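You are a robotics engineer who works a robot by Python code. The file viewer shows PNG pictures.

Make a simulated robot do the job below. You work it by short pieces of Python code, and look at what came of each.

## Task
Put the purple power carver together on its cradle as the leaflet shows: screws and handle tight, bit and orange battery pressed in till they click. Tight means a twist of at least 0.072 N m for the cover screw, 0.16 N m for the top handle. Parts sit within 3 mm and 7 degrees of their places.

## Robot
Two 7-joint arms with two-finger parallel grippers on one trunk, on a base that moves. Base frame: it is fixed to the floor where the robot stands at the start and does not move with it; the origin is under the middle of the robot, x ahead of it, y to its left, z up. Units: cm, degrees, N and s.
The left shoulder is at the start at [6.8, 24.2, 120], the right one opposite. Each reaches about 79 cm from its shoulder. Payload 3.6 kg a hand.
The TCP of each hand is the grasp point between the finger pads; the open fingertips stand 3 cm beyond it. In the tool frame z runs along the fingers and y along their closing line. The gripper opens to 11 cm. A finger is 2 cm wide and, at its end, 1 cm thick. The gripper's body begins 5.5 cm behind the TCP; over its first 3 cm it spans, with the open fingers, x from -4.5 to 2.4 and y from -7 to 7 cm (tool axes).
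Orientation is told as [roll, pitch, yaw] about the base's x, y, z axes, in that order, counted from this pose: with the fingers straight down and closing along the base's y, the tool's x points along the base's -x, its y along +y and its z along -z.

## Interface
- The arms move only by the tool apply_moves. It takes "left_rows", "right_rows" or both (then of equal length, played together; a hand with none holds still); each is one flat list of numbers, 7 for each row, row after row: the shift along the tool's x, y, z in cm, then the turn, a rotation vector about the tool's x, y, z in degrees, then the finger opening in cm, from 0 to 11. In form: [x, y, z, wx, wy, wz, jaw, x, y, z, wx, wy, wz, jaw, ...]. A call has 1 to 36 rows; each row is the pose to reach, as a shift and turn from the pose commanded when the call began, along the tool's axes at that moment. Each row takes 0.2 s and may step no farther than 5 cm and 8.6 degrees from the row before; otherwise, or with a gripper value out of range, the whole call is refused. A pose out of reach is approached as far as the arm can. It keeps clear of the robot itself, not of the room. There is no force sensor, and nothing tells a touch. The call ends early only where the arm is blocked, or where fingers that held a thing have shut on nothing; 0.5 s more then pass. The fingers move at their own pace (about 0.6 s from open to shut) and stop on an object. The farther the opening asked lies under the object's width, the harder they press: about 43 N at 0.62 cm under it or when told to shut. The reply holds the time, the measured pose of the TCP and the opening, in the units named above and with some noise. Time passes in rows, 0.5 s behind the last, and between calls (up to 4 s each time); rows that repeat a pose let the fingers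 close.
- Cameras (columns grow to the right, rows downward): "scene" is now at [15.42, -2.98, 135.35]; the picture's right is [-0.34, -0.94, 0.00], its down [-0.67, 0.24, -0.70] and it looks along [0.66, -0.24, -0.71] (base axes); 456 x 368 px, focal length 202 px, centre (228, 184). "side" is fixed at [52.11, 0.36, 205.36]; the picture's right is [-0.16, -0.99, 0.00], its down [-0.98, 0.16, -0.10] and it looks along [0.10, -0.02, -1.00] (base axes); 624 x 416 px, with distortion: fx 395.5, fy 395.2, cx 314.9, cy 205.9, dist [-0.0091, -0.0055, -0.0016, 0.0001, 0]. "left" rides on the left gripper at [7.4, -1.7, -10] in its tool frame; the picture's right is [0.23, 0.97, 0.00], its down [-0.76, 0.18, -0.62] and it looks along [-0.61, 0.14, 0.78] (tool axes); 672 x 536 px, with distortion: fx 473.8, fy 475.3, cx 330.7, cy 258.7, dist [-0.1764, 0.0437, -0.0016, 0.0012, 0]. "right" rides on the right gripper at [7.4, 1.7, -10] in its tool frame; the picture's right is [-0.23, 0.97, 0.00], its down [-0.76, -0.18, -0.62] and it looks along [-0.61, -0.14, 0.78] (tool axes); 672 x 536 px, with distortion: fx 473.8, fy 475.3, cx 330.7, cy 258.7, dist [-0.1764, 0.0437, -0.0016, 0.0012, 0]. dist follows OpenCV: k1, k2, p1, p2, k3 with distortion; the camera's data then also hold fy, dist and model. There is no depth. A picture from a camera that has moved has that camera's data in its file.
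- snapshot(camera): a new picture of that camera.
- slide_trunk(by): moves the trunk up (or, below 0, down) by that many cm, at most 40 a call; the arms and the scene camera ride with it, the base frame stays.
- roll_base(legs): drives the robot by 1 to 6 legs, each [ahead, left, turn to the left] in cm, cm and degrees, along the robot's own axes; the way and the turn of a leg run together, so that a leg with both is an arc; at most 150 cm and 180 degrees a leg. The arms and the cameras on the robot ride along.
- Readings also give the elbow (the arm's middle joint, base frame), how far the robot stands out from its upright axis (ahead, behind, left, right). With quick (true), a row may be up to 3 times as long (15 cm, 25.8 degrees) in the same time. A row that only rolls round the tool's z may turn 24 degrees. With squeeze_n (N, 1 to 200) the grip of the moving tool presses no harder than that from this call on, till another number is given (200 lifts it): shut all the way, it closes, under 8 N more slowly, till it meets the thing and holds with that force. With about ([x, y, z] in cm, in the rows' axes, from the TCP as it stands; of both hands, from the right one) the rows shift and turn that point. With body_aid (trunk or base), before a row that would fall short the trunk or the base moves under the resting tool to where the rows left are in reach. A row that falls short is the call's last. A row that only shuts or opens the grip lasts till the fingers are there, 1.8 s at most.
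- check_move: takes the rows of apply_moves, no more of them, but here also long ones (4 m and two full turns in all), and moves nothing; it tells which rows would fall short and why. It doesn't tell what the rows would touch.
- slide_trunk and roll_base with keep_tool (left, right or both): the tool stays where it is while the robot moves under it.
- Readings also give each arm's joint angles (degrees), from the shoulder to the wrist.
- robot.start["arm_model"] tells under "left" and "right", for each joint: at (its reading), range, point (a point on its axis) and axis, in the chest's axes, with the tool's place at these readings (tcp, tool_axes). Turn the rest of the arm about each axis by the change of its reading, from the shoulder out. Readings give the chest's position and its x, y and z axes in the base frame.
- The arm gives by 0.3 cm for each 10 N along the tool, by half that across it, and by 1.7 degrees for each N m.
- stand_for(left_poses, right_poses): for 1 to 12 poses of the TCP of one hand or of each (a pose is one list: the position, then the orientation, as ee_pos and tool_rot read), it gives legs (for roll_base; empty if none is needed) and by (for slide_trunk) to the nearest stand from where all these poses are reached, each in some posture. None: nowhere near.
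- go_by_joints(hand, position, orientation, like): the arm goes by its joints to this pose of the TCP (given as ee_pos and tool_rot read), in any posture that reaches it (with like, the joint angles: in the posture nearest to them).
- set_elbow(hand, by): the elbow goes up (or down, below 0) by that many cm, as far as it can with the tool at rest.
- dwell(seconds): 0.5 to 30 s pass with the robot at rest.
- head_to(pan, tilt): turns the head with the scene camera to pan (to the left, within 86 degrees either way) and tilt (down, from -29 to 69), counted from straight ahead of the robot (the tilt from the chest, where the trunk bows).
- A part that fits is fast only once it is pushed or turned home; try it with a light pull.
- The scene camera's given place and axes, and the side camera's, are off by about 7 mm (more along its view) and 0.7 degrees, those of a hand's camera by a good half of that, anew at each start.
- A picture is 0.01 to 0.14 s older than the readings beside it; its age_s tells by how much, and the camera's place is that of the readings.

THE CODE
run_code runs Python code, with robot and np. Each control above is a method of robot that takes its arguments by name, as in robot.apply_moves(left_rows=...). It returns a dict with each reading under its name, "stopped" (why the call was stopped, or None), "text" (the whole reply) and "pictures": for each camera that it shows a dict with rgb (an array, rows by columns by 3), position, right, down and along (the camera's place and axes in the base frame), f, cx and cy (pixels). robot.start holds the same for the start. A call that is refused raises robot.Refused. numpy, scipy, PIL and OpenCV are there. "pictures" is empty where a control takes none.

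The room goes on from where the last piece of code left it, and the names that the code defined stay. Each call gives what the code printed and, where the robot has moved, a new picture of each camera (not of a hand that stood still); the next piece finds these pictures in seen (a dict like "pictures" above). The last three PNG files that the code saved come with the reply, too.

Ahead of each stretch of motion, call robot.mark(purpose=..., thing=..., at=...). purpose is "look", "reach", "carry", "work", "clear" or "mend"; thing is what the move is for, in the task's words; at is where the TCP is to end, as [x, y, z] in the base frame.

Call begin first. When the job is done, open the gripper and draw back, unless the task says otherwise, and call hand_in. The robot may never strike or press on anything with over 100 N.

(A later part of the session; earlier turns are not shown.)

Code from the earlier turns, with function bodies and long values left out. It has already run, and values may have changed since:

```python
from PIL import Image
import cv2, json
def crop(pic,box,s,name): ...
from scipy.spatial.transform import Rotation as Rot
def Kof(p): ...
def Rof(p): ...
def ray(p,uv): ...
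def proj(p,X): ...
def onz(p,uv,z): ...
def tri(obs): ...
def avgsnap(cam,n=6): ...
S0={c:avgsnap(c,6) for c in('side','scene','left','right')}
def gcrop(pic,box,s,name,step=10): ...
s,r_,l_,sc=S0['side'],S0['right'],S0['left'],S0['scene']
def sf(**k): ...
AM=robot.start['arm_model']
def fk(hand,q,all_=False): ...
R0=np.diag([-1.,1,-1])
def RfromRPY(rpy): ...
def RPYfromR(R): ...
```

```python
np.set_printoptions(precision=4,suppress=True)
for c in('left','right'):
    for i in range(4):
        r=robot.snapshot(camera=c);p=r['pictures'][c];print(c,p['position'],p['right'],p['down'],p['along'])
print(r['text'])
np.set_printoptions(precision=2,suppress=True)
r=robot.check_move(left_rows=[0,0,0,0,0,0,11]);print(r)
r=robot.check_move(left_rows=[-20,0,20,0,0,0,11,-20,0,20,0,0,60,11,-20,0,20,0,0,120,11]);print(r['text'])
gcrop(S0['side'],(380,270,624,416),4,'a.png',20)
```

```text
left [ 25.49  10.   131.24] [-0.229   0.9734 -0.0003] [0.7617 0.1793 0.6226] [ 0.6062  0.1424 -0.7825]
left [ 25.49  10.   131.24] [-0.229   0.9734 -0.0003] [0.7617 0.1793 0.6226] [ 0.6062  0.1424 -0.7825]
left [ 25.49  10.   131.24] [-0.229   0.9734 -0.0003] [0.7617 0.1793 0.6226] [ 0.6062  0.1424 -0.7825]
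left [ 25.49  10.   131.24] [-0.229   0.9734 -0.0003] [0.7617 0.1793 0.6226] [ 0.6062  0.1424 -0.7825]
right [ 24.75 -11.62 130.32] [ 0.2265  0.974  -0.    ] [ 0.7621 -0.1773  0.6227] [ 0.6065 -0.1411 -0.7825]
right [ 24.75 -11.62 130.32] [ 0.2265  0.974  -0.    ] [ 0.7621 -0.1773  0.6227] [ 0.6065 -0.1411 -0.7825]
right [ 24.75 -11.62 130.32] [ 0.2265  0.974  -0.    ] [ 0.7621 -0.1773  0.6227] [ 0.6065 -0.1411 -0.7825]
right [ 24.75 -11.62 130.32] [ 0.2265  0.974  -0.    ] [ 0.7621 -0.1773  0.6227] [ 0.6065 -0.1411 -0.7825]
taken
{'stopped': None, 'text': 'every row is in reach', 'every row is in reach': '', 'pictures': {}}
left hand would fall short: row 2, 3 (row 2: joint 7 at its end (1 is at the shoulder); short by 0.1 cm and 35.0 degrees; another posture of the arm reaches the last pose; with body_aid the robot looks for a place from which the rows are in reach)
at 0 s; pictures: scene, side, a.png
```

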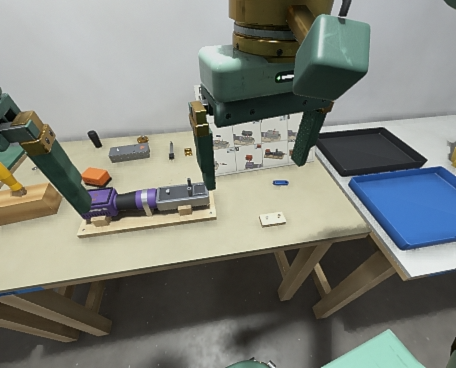

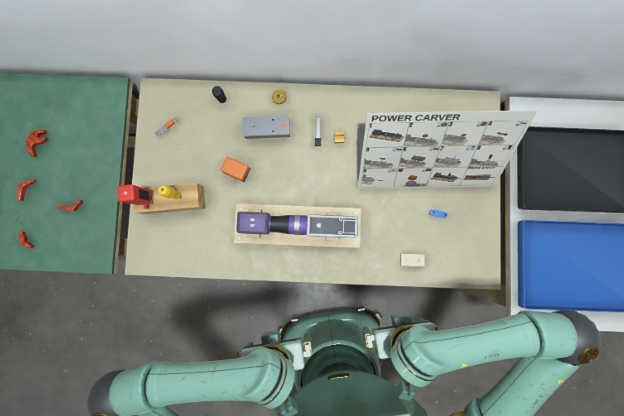

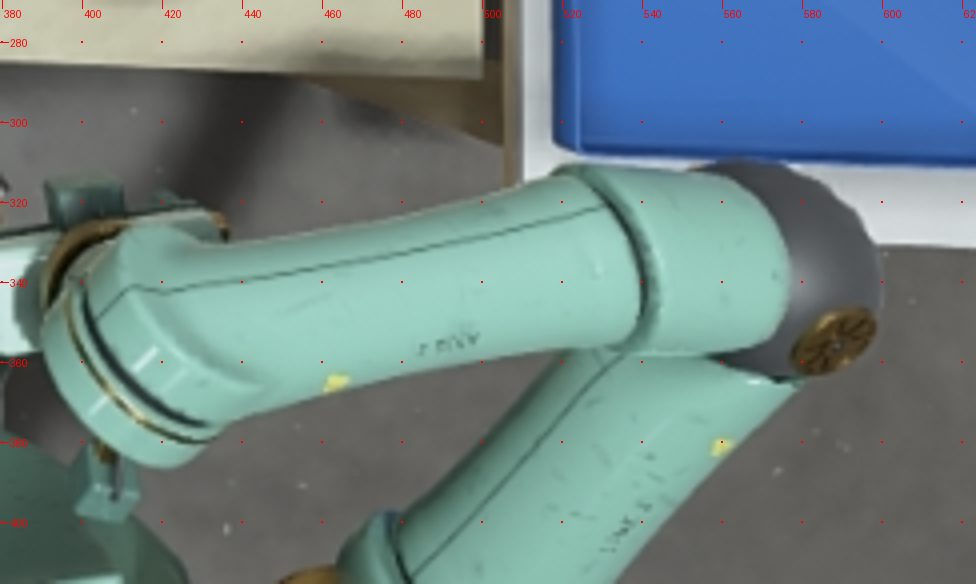

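```python
TH=np.radians(-11.3); N_=np.array([np.cos(TH),np.sin(TH),0]); T_=np.array([-np.sin(TH),np.cos(TH),0]); Z_=np.array([0,0,1.])
def W(u,v,z): return (39.8+u)*N_+v*T_+z*Z_
def UV(p): p=np.array(p,float); return np.array([p@N_-39.8,p@T_,p[2]])
LOG=[]; LAST=dict(robot.start)
def rec(r,show=True):
    global LAST
    LOG.append({k:v for k,v in r.items() if k!='pictures'}); LAST={**LAST,**r}
    if show: print(r['text'])
    return r
def legto(x,y,h):
    x0,y0,h0=LAST['robot x, y, heading']; a=np.radians(h0); th=np.radians(h-h0)
    d=np.array([[np.cos(a),np.sin(a)],[-np.sin(a),np.cos(a)]])@np.array([x-x0,y-y0])
    if abs(th)>1e-3:
        V=np.array([[np.sin(th),-(1-np.cos(th))],[1-np.cos(th),np.sin(th)]])/th; d=np.linalg.solve(V,d)
    return [float(d[0]),float(d[1]),float(h-h0)]
p=W(-13.5,19,0); leg=legto(p[0],p[1],-36); print(p,leg)
robot.mark(purpose='reach',thing='crank gear of the power carver',at=[100,4.2,87.5])
r=rec(robot.roll_base(legs=[leg]))
```

```text
[29.51 13.48  0.  ] [23.996953073250285, 22.224633781743698, -35.8]
t: 3.6
left_ee_pos: [63.07, 3.36, 121.2]
left_tool_rot: [0.0, 0.1, -35.8]
left_width: 11.01
left_joint angles: [124.1, 34.5, -77.3, 119.7, -101.8, 127.1, -133.9]
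left_elbow: [77.69, 27.03, 132.72]
right_ee_pos: [48.11, -16.43, 120.38]
right_tool_rot: [0.1, 0.0, -35.9]
right_width: 11.01
right_joint angles: [127.2, 38.7, -81.3, 123.3, -97.8, 122.5, -133.2]
right_elbow: [29.32, -37.84, 133.43]
trunk travel left (down, up): [-31.6, 44.7]
robot x, y, heading: [29.79, 13.19, -35.8]
stands out: [39.4, 31.2, 46.1, 48.0]
chest position: [33.63, 10.29, 120.25]
chest axes: [[0.8039, -0.5797, -0.1335], [0.5849, 0.8111, 0.0005], [0.108, -0.0785, 0.9911]]
head pan, tilt: [-20.0, 45.2]
at 4 s; pictures: scene, right, left, side
```

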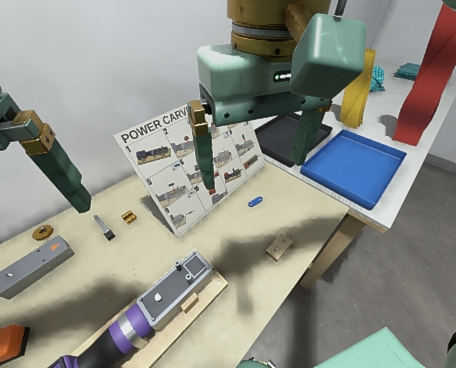

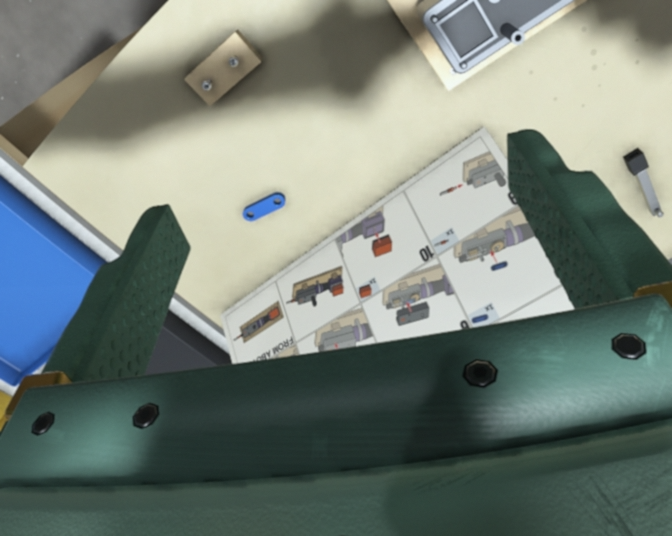

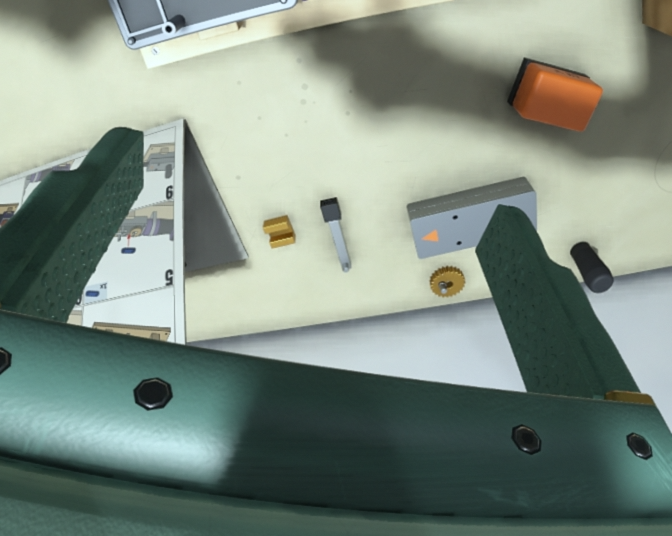

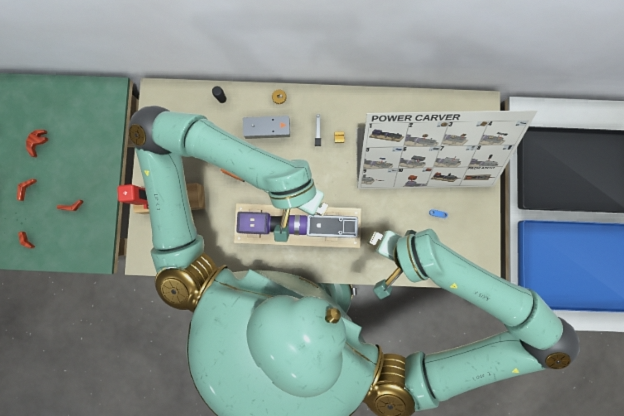

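```python
VIEWS={}
def grab(name,cams=('left','right'),n=4):
    out={}
    for c in cams:
        q=avgsnap(c,n)
        if c in('left','right'):
            q['tcp']=np.array(LAST[c+'_ee_pos']); q['rpy']=np.array(LAST[c+'_tool_rot']); q['w']=LAST[c+'_width']
        q['cam']=c; VIEWS[name+c[0].upper() if c in('left','right') else name+c]=q; out[c]=q
    return out
for c in('left','right'):
    S0[c]['tcp']=np.array(robot.start[c+'_ee_pos']);S0[c]['rpy']=np.array(robot.start[c+'_tool_rot']);S0[c]['cam']=c;VIEWS['0'+c[0].upper()]=S0[c]
S0['side']['cam']='side';VIEWS['0side']=S0['side']
S1=grab('1',('left','right','scene'))
for k in('0L','1L','0R','1R'):
    q=VIEWS[k];R=RfromRPY(q['rpy']);print(k,R.T@(q['position']-q['tcp']),np.round(Rof(q)@R,4).tolist())
gcrop(S1['left'],(240,170,480,320),6,'a.png')
im=Image.fromarray(S1['right']['rgb']).crop((210,110,580,380)).resize((1480,1080),Image.BICUBIC).rotate(180);im.save('b.png')
gcrop(S1['left'],(480,40,660,310),4,'c.png')
```

```text
0L [  7.4   -1.56 -10.09] [[0.229, 0.9734, -0.0014], [-0.7617, 0.1783, -0.623], [-0.6061, 0.1437, 0.7823]]
1L [ 7.29 -1.81 -9.99] [[0.2268, 0.9739, 0.0014], [-0.7606, 0.178, -0.6243], [-0.6083, 0.1406, 0.7812]]
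0R [  7.46   1.72 -10.03] [[-0.2265, 0.974, -0.0], [-0.7621, -0.1773, -0.6227], [-0.6065, -0.1411, 0.7825]]
1R [  7.47   1.59 -10.  ] [[-0.2251, 0.9743, 0.0016], [-0.7624, -0.1751, -0.623], [-0.6067, -0.1414, 0.7823]]
at 4 s; pictures: a.png, b.png, c.png
```

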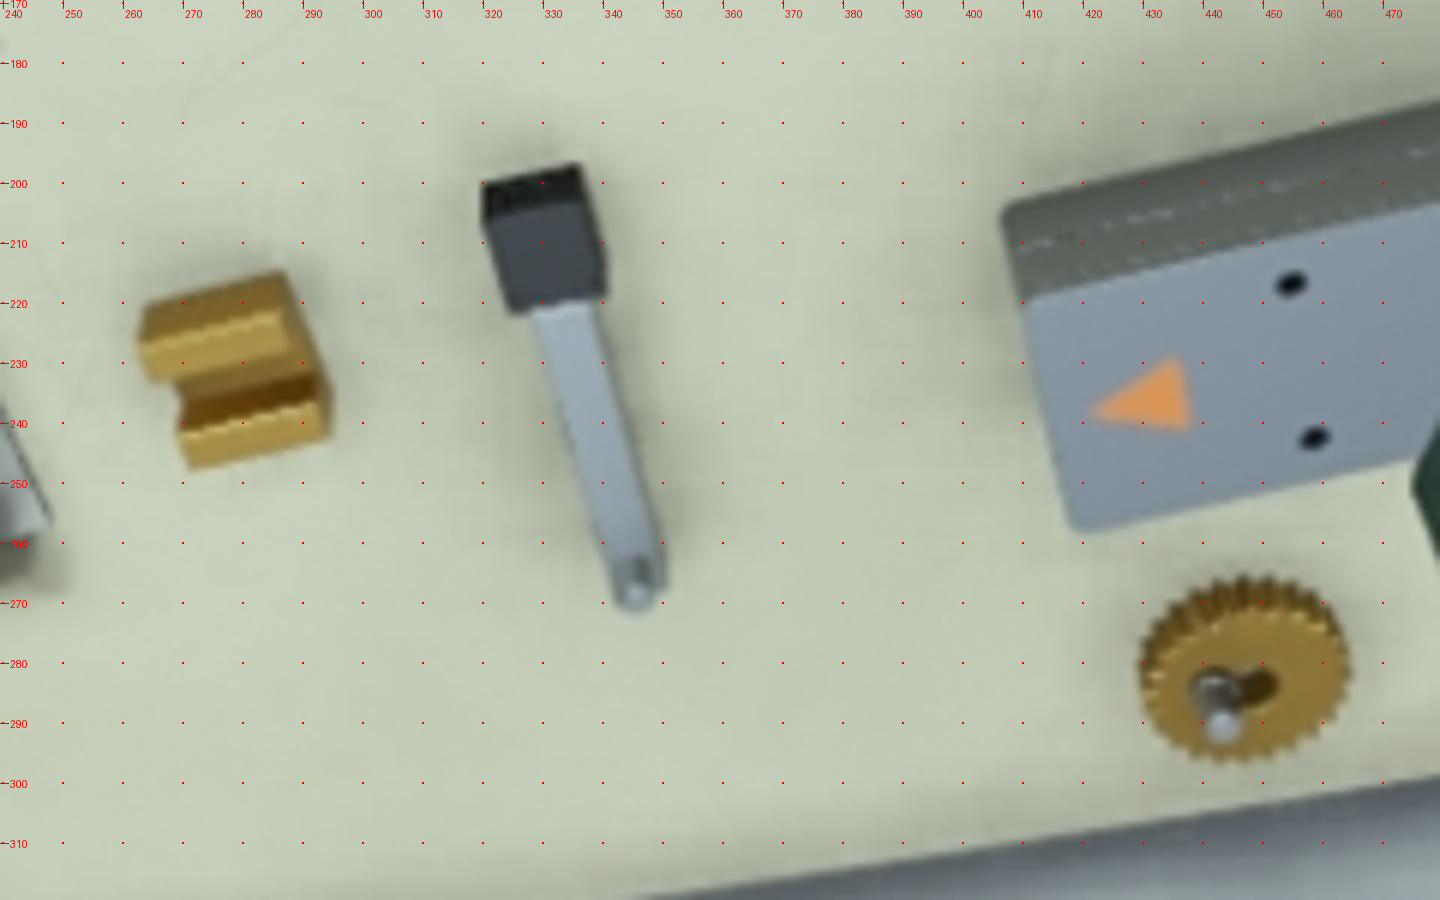

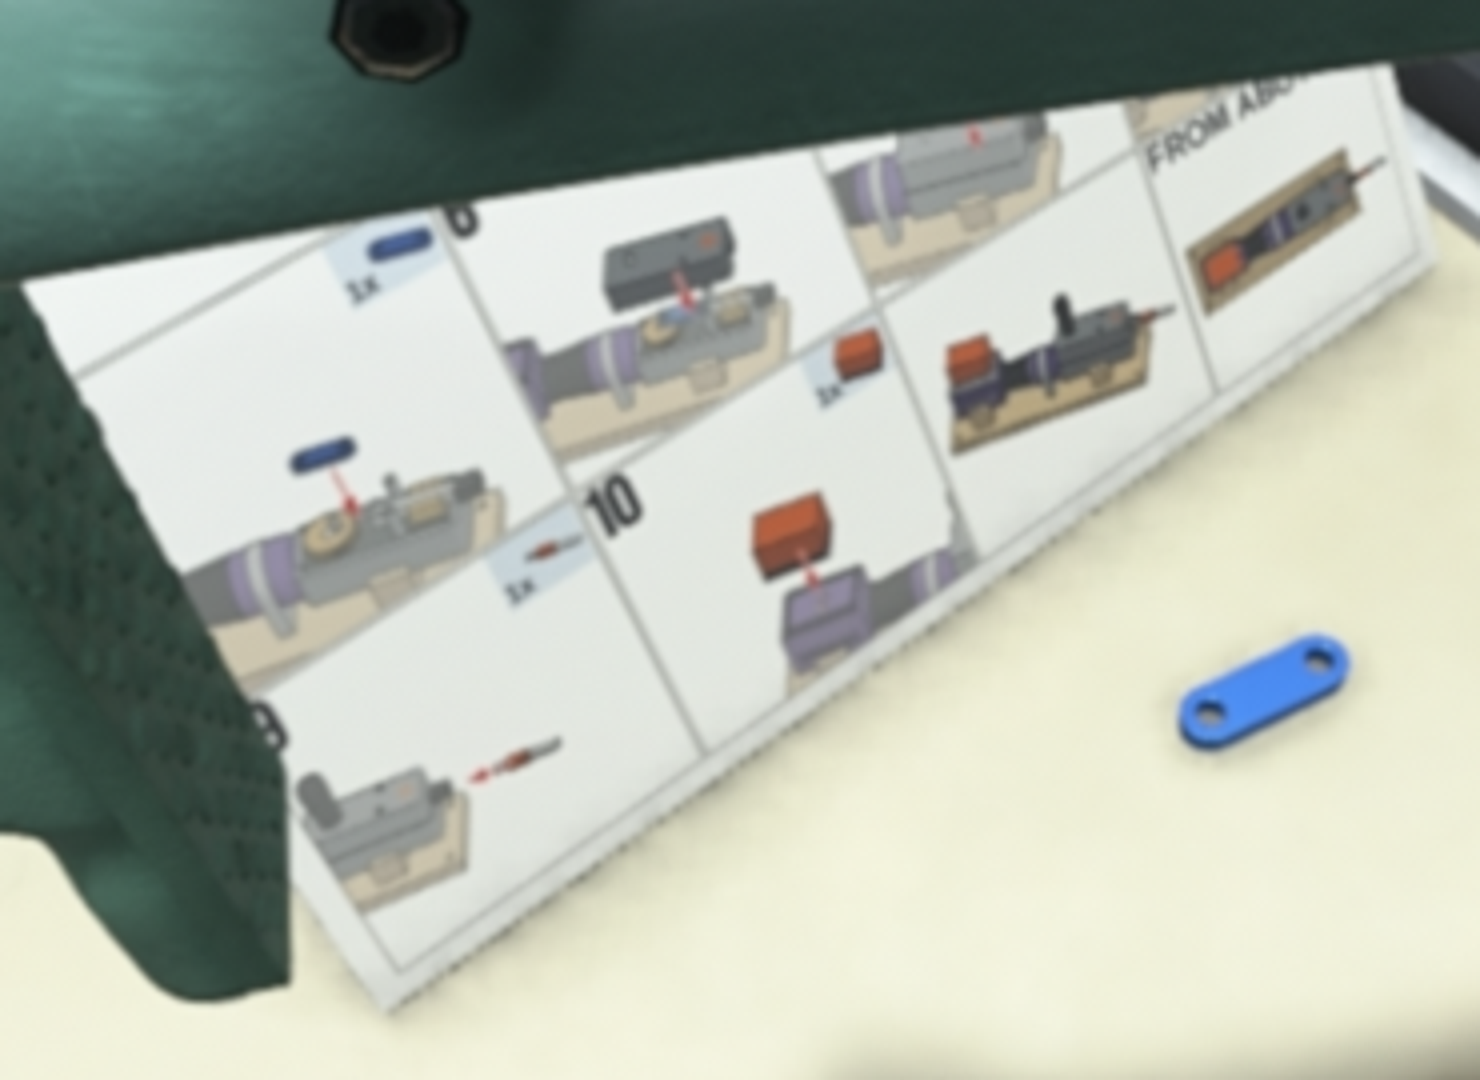

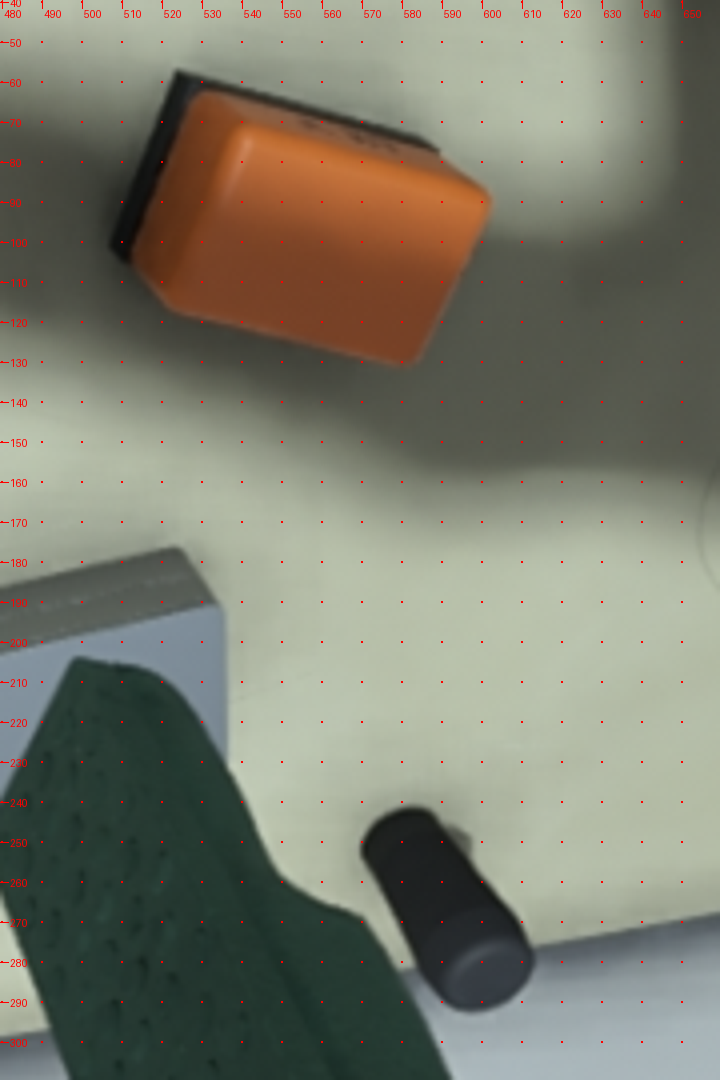

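```python
def orth(M):
    u,s_,vt=np.linalg.svd(M); return u@vt
MNT={}
for h,sg in(('left',-1),('right',1)):
    rr=np.array([-sg*0.2277,0.9737,0]); al=np.array([-0.6063,-sg*0.1418,0.7825])
    MNT[h]=(np.array([7.40,sg*1.73,-10.02]),orth(np.array([rr,np.cross(al,rr),al])))
def tcp_of(p,h):
    t,M=MNT[h]; R=Rof(p).T@M; return np.array(p['position'],float)-R@t,R
def cur(h):
    return tcp_of(robot.snapshot(camera=h)['pictures'][h],h)
RT=np.array([N_,T_,Z_]).T   # table frame -> base
def ORI(yaw,tilt=0,side=0):
    # yaw in the table frame; tilt>0 swings the fingers away from the camera side; side about the tool's x
    return RT@Rot.from_euler('z',yaw,degrees=True).as_matrix()@Rot.from_euler('y',-tilt,degrees=True).as_matrix()@Rot.from_euler('x',side,degrees=True).as_matrix()@R0
def YTS(R):
    e=Rot.from_matrix(RT.T@R@R0.T).as_euler('ZYX',degrees=True); return np.array([e[0],-e[1],e[2]])
CMD={}; JAW={'left':11.,'right':11.}
def sync(hs=('left','right')):
    for h in hs: CMD[h]=cur(h)
sync()
def dense(h,wps):
    # wps: dicts p (base), R, j, v (cm/row), w (deg/row), b (blend cm)
    P_=[CMD[h][0]];Rs=[CMD[h][1]];J=[JAW[h]];V=[];Wv=[];B=[0]
    for w in wps:
        P_.append(np.array(w.get('p',P_[-1]),float));Rs.append(w.get('R',Rs[-1]));J.append(w.get('j',J[-1]));V.append(w.get('v',4.2));Wv.append(w.get('w',7.5));B.append(w.get('b',4))
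    n=len(wps);B[-1]=0
    L=[np.linalg.norm(P_[i+1]-P_[i]) for i in range(n)]
    rv=[Rot.from_matrix(Rs[i].T@Rs[i+1]).as_rotvec() for i in range(n)]
    def lin(s):
        i=min(int(s),n-1);f=s-i
        return P_[i]+f*(P_[i+1]-P_[i]),Rs[i]@Rot.from_rotvec(rv[i]*f).as_matrix(),J[i]+f*(J[i+1]-J[i]),i
    ss=np.linspace(0,n,n*120+1);out=[]
    for s_ in ss:
        p,R,j,i=lin(s_); k=int(round(s_))
        if 0<k<n and B[k]>0 and L[k-1]>1e-6 and L[k]>1e-6:
            fa=min(.5,B[k]/L[k-1]);fb=min(.5,B[k]/L[k])
            if k-fa<s_<k+fb:
                t=.5*(s_-(k-fa))/fa if s_<k else .5+.5*(s_-k)/fb
                p=(1-t)**2*lin(k-fa)[0]+2*t*(1-t)*P_[k]+t*t*lin(k+fb)[0]
        out.append((p,R,j,i))
    T=[0]
    for a,b in zip(out[:-1],out[1:]):
        ang=np.degrees(np.linalg.norm(Rot.from_matrix(a[1].T@b[1]).as_rotvec()))
        T.append(T[-1]+max(np.linalg.norm(b[0]-a[0])/V[a[3]],ang/Wv[a[3]],abs(b[2]-a[2])/3.5,1e-6))
    return out,np.array(T)
def plan(left=None,right=None,ease=2.0,nmin=1):
    D={h:dense(h,w) for h,w in(('left',left),('right',right)) if w}
    Tm=max(T[-1] for o,T in D.values()); e=min(ease,Tm); n=max(nmin,int(np.ceil(Tm+e-1e-6)))
    def prof(t):
        if e<1e-6: return t/n
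        vv=1/(n-e) if n>e else 1
        if t<e: return .5*vv*t*t/e
        if t>n-e: return 1-.5*vv*(n-t)**2/e
        return vv*(t-e/2)
    res={}
    for h,(o,T) in D.items():
        seq=[]
        for k in range(1,n+1):
            tt=min(prof(k),1)*T[-1] if k<n else T[-1]; i=min(np.searchsorted(T,tt,'right')-1,len(T)-2); f=(tt-T[i])/(T[i+1]-T[i])
            a,b=o[i],o[i+1]
            seq.append((a[0]+f*(b[0]-a[0]),a[1]@Rot.from_rotvec(f*Rot.from_matrix(a[1].T@b[1]).as_rotvec()).as_matrix(),a[2]+f*(b[2]-a[2])))
        res[h]=seq
    return res
def rows_of(seq,base):
    p0,R0_=base;rows=[]
    for p,R,j in seq:
        rows+=[float(x) for x in list(R0_.T@(p-p0))+list(np.degrees(Rot.from_matrix(R0_.T@R).as_rotvec()))+[min(11,max(0,j))]]
    return rows
def check(left=None,right=None):
    pl=plan(left,right);kw={}
    for h,seq in pl.items():
        st=int(np.ceil(len(seq)/34)); sq=seq[::-1][::st][::-1]; kw[h+'_rows']=rows_of(sq,CMD[h])
    t=robot.check_move(**kw)['text']; print('check',len(seq),'rows:',t); return t.startswith('every')
def brief(r,hs):
    print('t',r.get('t'),'stopped',r['stopped'],'chest z',r['chest position'][2])
    known={'t','stopped','text','pictures','trunk travel left (down, up)','robot x, y, heading','stands out','chest position','chest axes','head pan, tilt'}
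    for k in r:
        if k not in known and not k.startswith(('left_','right_')): print('  NOTE',k,r[k])
    for h in hs:
        p,R=cur(h)
        print(' ',h,'uvz',UV(p),'yts',YTS(R),'err',RT.T@(p-CMD[h][0]),'rerr',RT.T@np.degrees(Rot.from_matrix(R@CMD[h][1].T).as_rotvec()),'w',r[h+'_width'],'q',r[h+'_joint angles'],'elbow',UV(r[h+'_elbow']))
def play(pl,quiet=False,**kw):
    n=len(next(iter(pl.values())));k=int(np.ceil(n/36));m=int(np.ceil(n/k))
    for a in range(0,n,m):
        args={h+'_rows':rows_of(seq[a:a+m],CMD[h]) for h,seq in pl.items()}
        r=rec(robot.apply_moves(**args,**kw),False)
        for h,seq in pl.items():
            e=seq[a:a+m][-1];CMD[h]=(e[0],e[1]);JAW[h]=e[2]
        if r['stopped']:
            print(r['text']);brief(r,pl.keys());sync(pl.keys());return r
    if not quiet: brief(r,pl.keys())
    return r
def move(left=None,right=None,chk=True,ease=2.0,nmin=1,**kw):
    if chk and not check(left,right): raise RuntimeError('not in reach')
    return play(plan(left,right,ease,nmin),**kw)
def grip(h,j,**kw):
    return play({h:[(CMD[h][0],CMD[h][1],j)]},**kw)
for h in CMD: print(h,UV(CMD[h][0]),YTS(CMD[h][1]))
print(*tri([(s,(280.3,95.3)),(S1['left'],(443.3,290.3))]),UV(tri([(s,(280.3,95.3)),(S1['left'],(443.3,290.3))])[0]))
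print(UV(onz(S1['left'],(447.5,284),85.5)))
Rg=ORI(0,17)
check(left=[dict(p=W(48,23,101),R=Rg,j=7)],right=[dict(p=W(16.7,-25,114),R=ORI(10,31))])
check(left=[dict(p=W(48,23,101),R=Rg,j=7),dict(p=W(56.5,23.8,87.7)),dict(p=W(50,22,103)),dict(p=W(16,10,103)),dict(p=W(16,10,94))])
```

```text
left [ 21.47  15.51 121.18] [-24.55   0.04  -0.05]
right [ 10.48  -6.79 120.36] [-24.44   0.     0.01]
[99.7   3.67 86.08] [0.05, 0.05] [57.25 23.14 86.08]
[56.8  23.87 85.5 ]
check 11 rows: right hand would fall short: row 10, 11 (row 10: joint 7 at its end (1 is at the shoulder); short by 1.7 cm and 5.0 degrees; another posture of the arm reaches the last pose; with body_aid the robot looks for a place from which the rows are in reach)
check 28 rows: left hand would fall short: row 25, 26, 27, 28 (row 25: the arm would meet the robot's body; short by 1.0 cm and 0.0 degrees; the last pose is in reach with the trunk moved by 5.0 cm; with body_aid the robot looks for a place from which the rows are in reach)
at 4 s; pictures: scene, side
```

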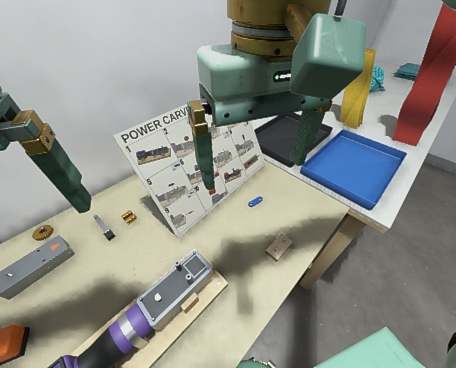

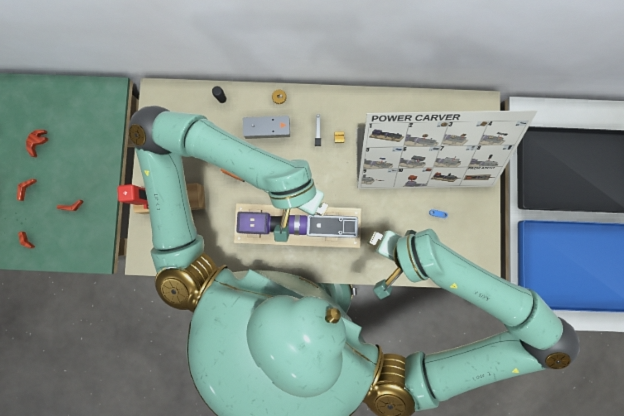

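```python
def campose(h,p,R):
    t,M=MNT[h]; q=dict(VIEWS['1'+h[0].upper()]); Rc=M@R.T
    q['position']=p+R@t;q['right'],q['down'],q['along']=Rc; return q
BL,BR,TL=W(29.3,-2.1,84.3),W(31.3,-44,84.3),W(43.6,-0.7,112)
ims=[]
for (u,v,z,yw,tl) in [(17,-22,113,0,30),(17,-20,113,-8,30),(18,-22,115,0,25),(19,-23,113,0,28)]:
    q=campose('right',W(u,v,z),ORI(yw,tl)); im=q['rgb'].copy()
    for a in np.linspace(0,1,5):
        pts=proj(q,[BL+a*(BR-BL)+b*(TL-BL) for b in np.linspace(0,.92,10)]);cv2.polylines(im,[pts.astype(np.int32)],False,(255,0,0),1)
    for b in np.linspace(0,.92,4):
        pts=proj(q,[BL+a*(BR-BL)+b*(TL-BL) for a in np.linspace(0,1,10)]);cv2.polylines(im,[pts.astype(np.int32)],False,(255,0,0),1)
    ims.append(im); check(right=[dict(p=W(u,v,z),R=ORI(yw,tl))])
Image.fromarray(np.vstack([np.hstack(ims[:2]),np.hstack(ims[2:])])).save('a.png')
```

```text
check 8 rows: every row is in reach
check 7 rows: every row is in reach
check 7 rows: every row is in reach
check 7 rows: every row is in reach
at 4 s; pictures: scene, side, a.png
```

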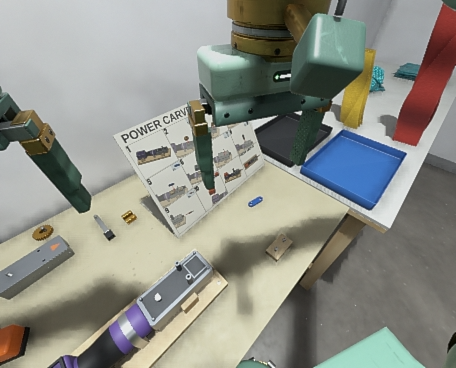

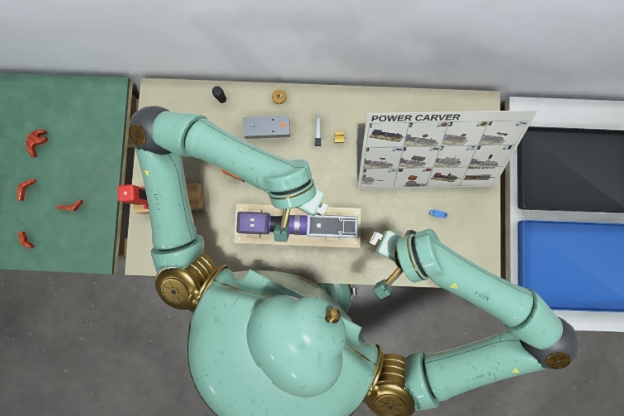

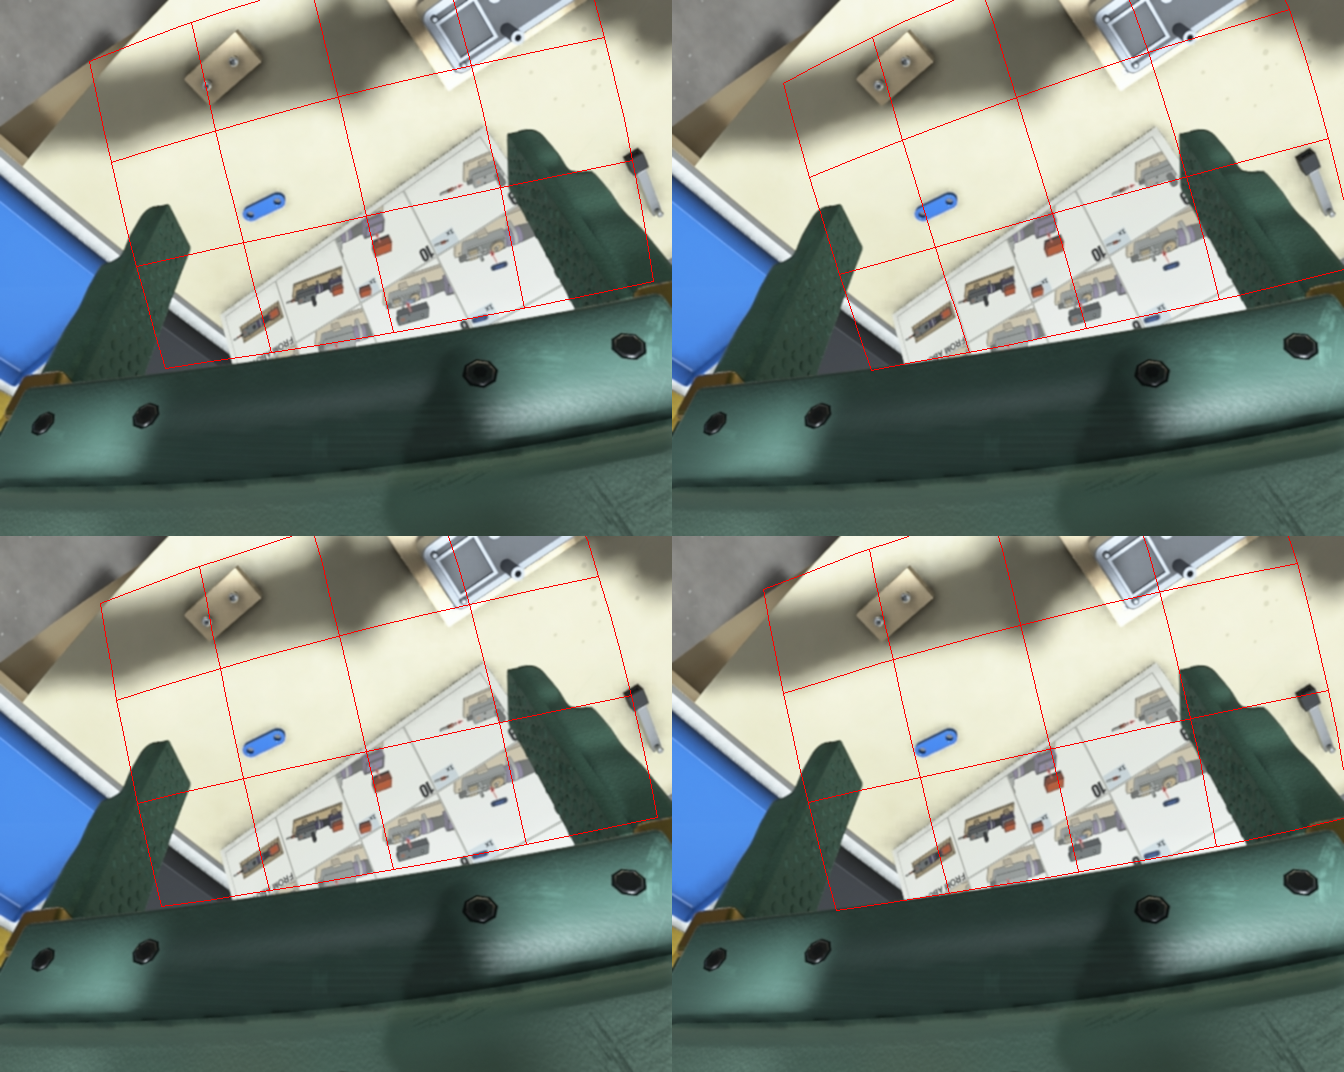

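```python
Rg=ORI(0,15)
robot.mark(purpose='look',thing='leaflet',at=list(W(18,-22.8,113.5)))
move(left=[dict(p=W(50,23,101),R=Rg,j=8)],right=[dict(p=W(18,-22.8,113.5),R=ORI(0,30))])
S2=grab('2')
im=Image.fromarray(S2['right']['rgb']).resize((672*4,536*4),Image.BICUBIC).rotate(168,Image.BICUBIC)
im.crop((500,800,2300,1350)).save('a.png'); im.crop((100,1250,2300,1800)).save('b.png')
```

```text
check 11 rows: every row is in reach
t 6.8 stopped None chest z 120.25
  NOTE left joints allow a turn about the tool's z of [40.0, -330.0]
  NOTE right joints allow a turn about the tool's z of [360.0, 0.0]
  left uvz [ 49.96  23.36 100.96] yts [ 0.08 14.95  0.22] err [-0.04  0.36 -0.04] rerr [0.21 0.05 0.14] w 8.05 q [102.2, 50.6, -97.6, 95.7, -131.2, 96.9, -138.4] elbow [ 32.05  49.14 121.42]
  right uvz [ 18.1  -22.62 113.27] yts [-0.05 29.94  0.21] err [ 0.1   0.18 -0.23] rerr [0.18 0.06 0.05] w 11.01 q [114.7, 67.7, -88.9, 127.0, -118.5, 89.6, -169.4] elbow [-16.02 -36.92 124.32]
at 7 s; pictures: scene, right, left, side, a.png
```

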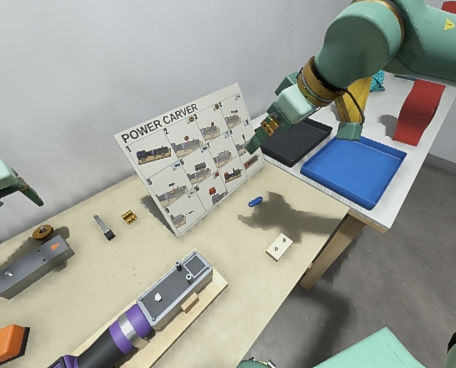

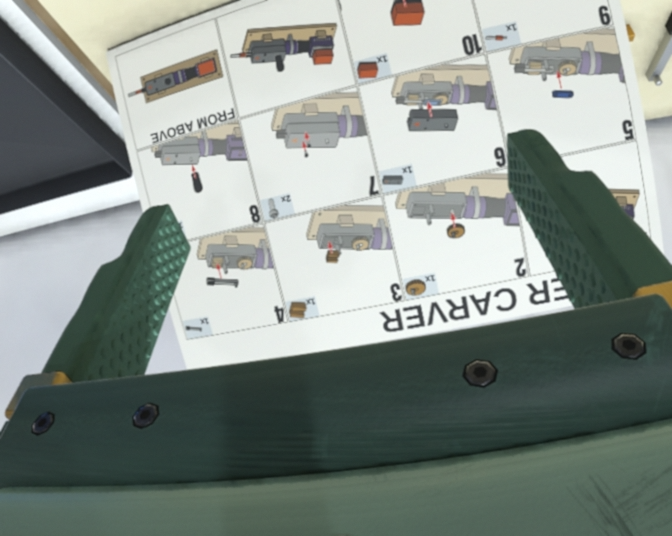

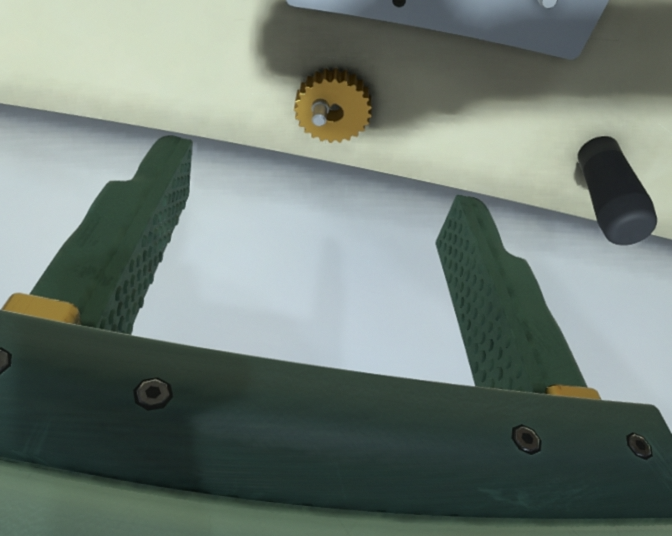

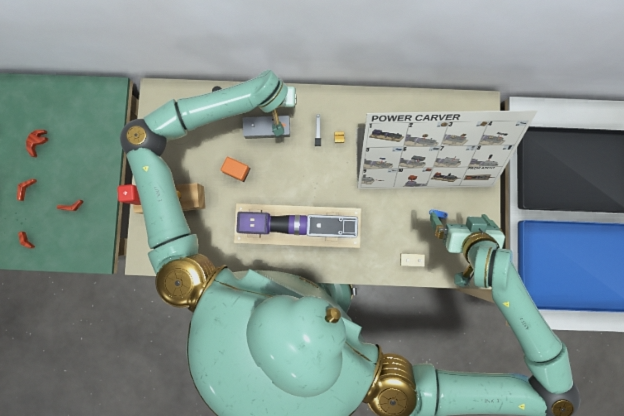

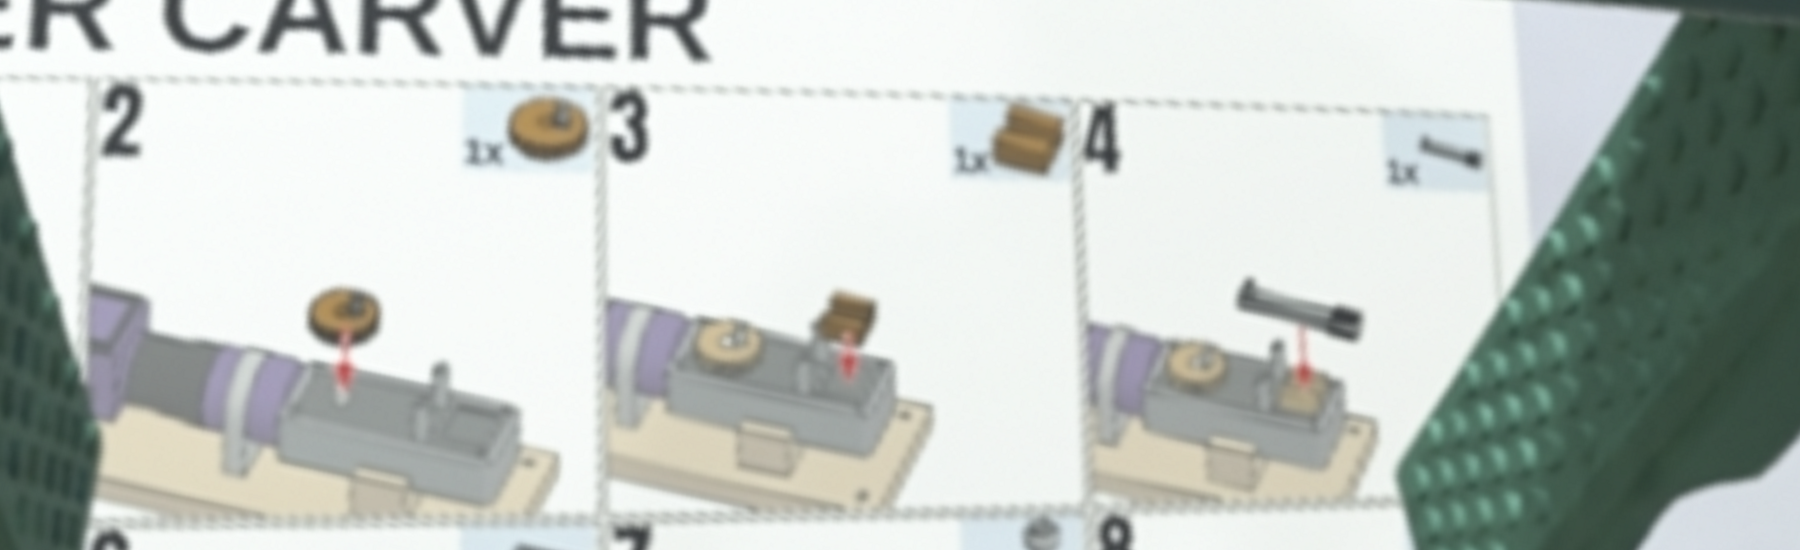

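```python
im=Image.fromarray(S2['right']['rgb']).resize((672*4,536*4),Image.BICUBIC).rotate(168,Image.BICUBIC)
im.crop((100,1250,1250,1800)).save('a.png');im.crop((1100,1250,2250,2050)).save('b.png')
gcrop(S2['left'],(280,55,390,155),10,'c.png')
```

```text
at 7 s; pictures: a.png, b.png, c.png
```

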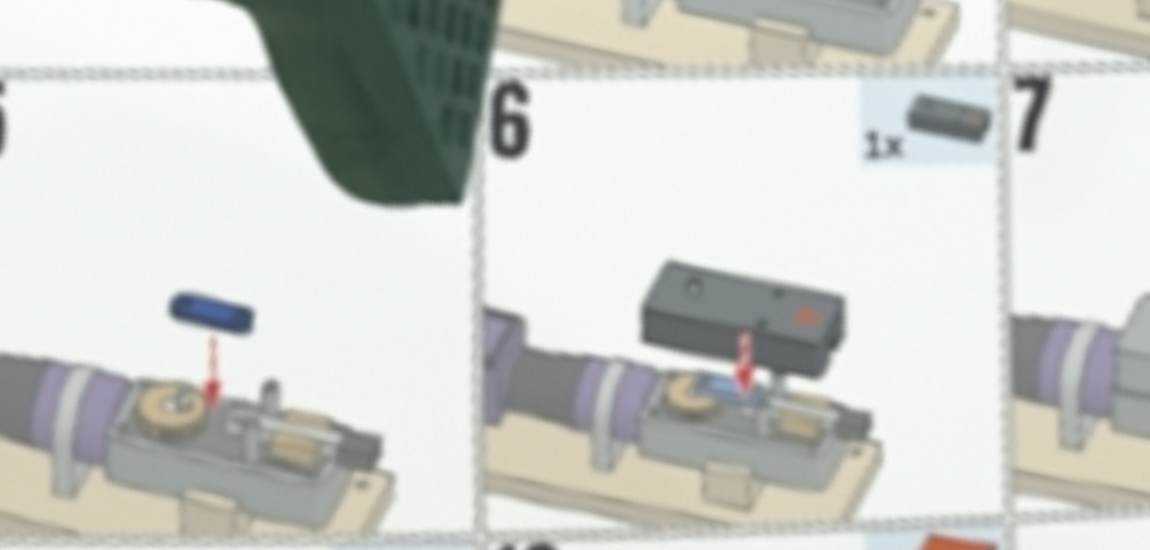

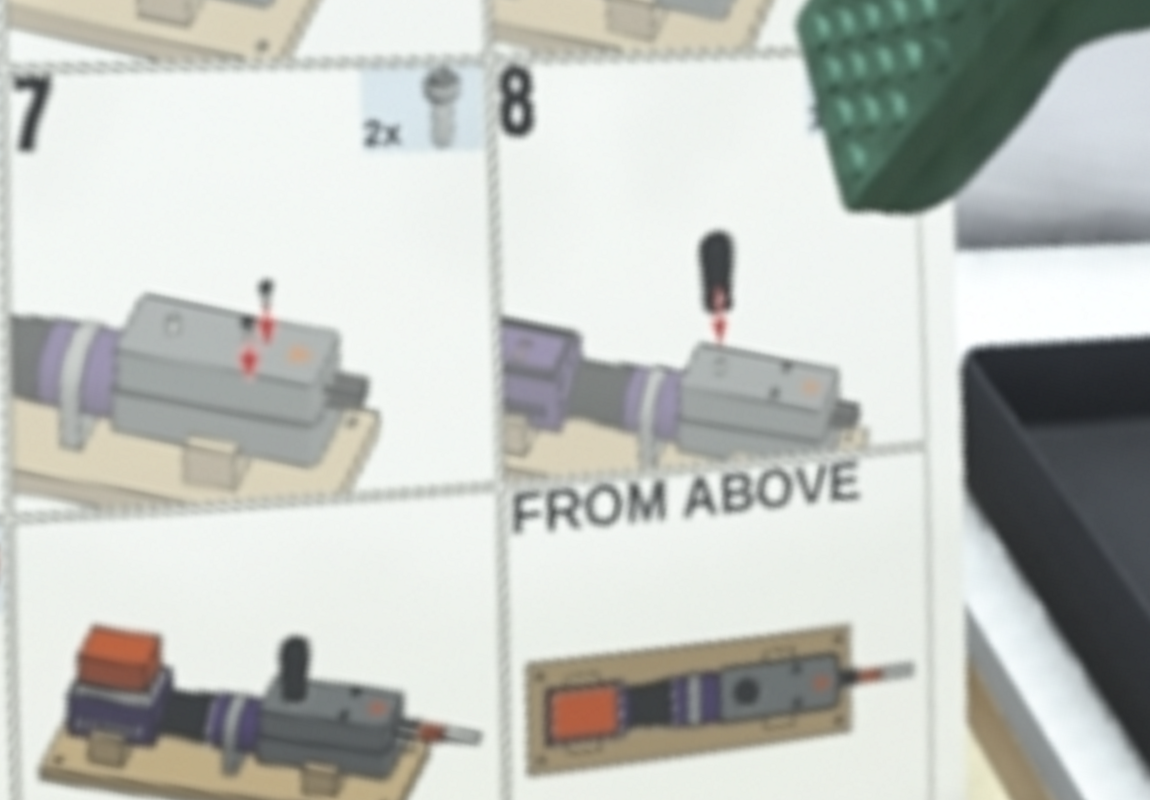

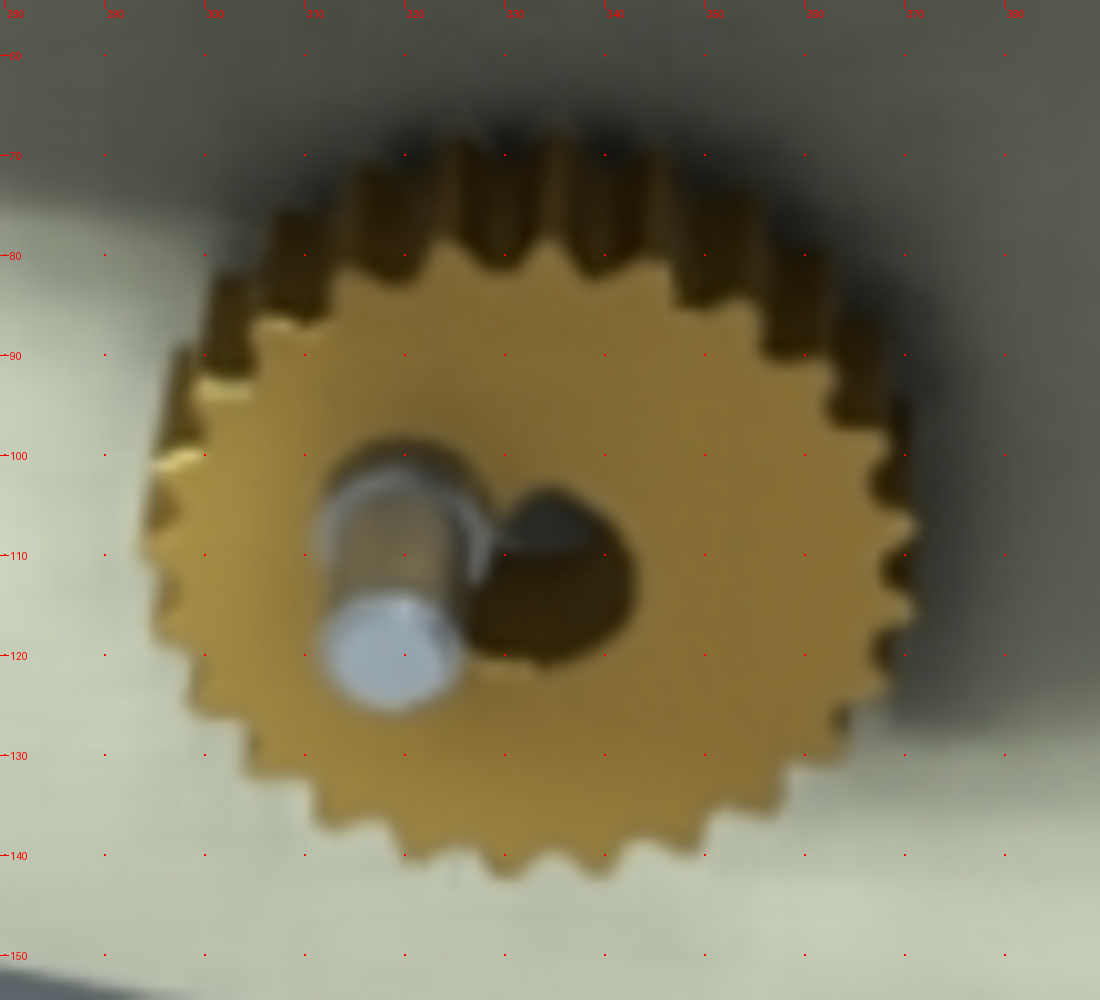

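```python
print(LAST['text'])
for h in('left','right'): print(h,cur(h)[0],CMD[h][0],RPYfromR(cur(h)[1]),RPYfromR(CMD[h][1]))
def rect(pic,c,half,z,s,name=None,grid=1.0,ret=False):
    # top view in the table frame: up=+u, left=+v
    hu,hv=(half,half) if np.isscalar(half) else half
    us=c[0]+hu-(np.arange(int(2*hu*s))+.5)/s; vs=c[1]+hv-(np.arange(int(2*hv*s))+.5)/s
    U,V=np.meshgrid(us,vs,indexing='ij'); X=(39.8+U[...,None])*N_+V[...,None]*T_+z*Z_
    m=fproj(pic,X.reshape(-1,3)).reshape(U.shape+(2,)).astype(np.float32)
    im=cv2.remap(pic['rgb'],m[...,0],m[...,1],cv2.INTER_CUBIC)
    if grid:
        for u in np.arange(np.ceil((c[0]-hu)/grid),(c[0]+hu)/grid)*grid:
            Y=int(round((c[0]+hu-u)*s-.5)); cv2.putText(im,'%g'%round(u,2),(2,Y+4),0,.4,(255,0,0),1)
            for v in np.arange(np.ceil((c[1]-hv)/grid),(c[1]+hv)/grid)*grid:
                X_=int(round((c[1]+hv-v)*s-.5)); cv2.drawMarker(im,(X_,Y),(255,0,0),0,5,1); cv2.putText(im,'%g'%round(v,2),(X_-8,12),0,.4,(255,0,0),1)
    if name: Image.fromarray(im).save(name)
    return im
def fproj(p,X):
    K,d=Kof(p); c=(np.atleast_2d(X)-np.array(p['position']))@Rof(p).T
    x=c[:,0]/c[:,2];y=c[:,1]/c[:,2];r2=x*x+y*y;k=1+d[0]*r2+d[1]*r2*r2
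    return np.stack([K[0,0]*(x*k+2*d[2]*x*y+d[3]*(r2+2*x*x))+K[0,2],K[1,1]*(y*k+d[2]*(r2+2*y*y)+2*d[3]*x*y)+K[1,2]],1)
X,e=tri([(S2['left'],(318.5,119.7)),(S1['left'],(443.3,290.3))]);print(UV(X),e)
X,e=tri([(S2['left'],(333,111.5)),(S1['left'],(447.3,283.6))]);print(UV(X),e)
rect(S2['left'],UV(X)[:2],3,X[2],150,'a.png')
gcrop(S2['left'],(380,0,672,260),4,'b.png',20)
gcrop(S2['left'],(0,110,672,410),2.5,'c.png',20)
```

```text
t: 6.8
left_ee_pos: [92.61, 5.31, 101.03]
left_tool_rot: [0.2, -14.9, -11.2]
left_width: 8.05
left_joint angles: [102.2, 50.6, -97.6, 95.7, -131.2, 96.9, -138.4]
left_elbow: [80.09, 34.11, 121.42]
right_ee_pos: [52.31, -33.55, 113.33]
right_tool_rot: [0.1, -29.8, -11.4]
right_width: 11.01
right_joint angles: [114.7, 67.7, -88.9, 127.0, -118.5, 89.6, -169.4]
right_elbow: [16.09, -40.86, 124.32]
left joints allow a turn about the tool's z of: [40.0, -330.0]
right joints allow a turn about the tool's z of: [360.0, 0.0]
trunk travel left (down, up): [-31.6, 44.7]
robot x, y, heading: [29.77, 13.19, -35.8]
stands out: [59.3, 31.2, 53.4, 58.4]
chest position: [33.67, 10.32, 120.25]
chest axes: [[0.804, -0.5794, -0.1338], [0.5846, 0.8113, 0.0], [0.1085, -0.0782, 0.991]]
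head pan, tilt: [-20.0, 45.2]
left [ 92.6    5.32 100.96] [ 92.57   4.96 101.  ] [  0.22 -14.95 -11.22] [  0.  -15.  -11.3]
right [ 52.34 -33.53 113.27] [ 52.21 -33.68 113.5 ] [  0.21 -29.94 -11.35] [ -0.  -30.  -11.3]
[57.03 23.29 86.26] [0.13, 0.13]
[57.06 24.06 85.11] [0.16, 0.16]
at 7 s; pictures: a.png, b.png, c.png
```

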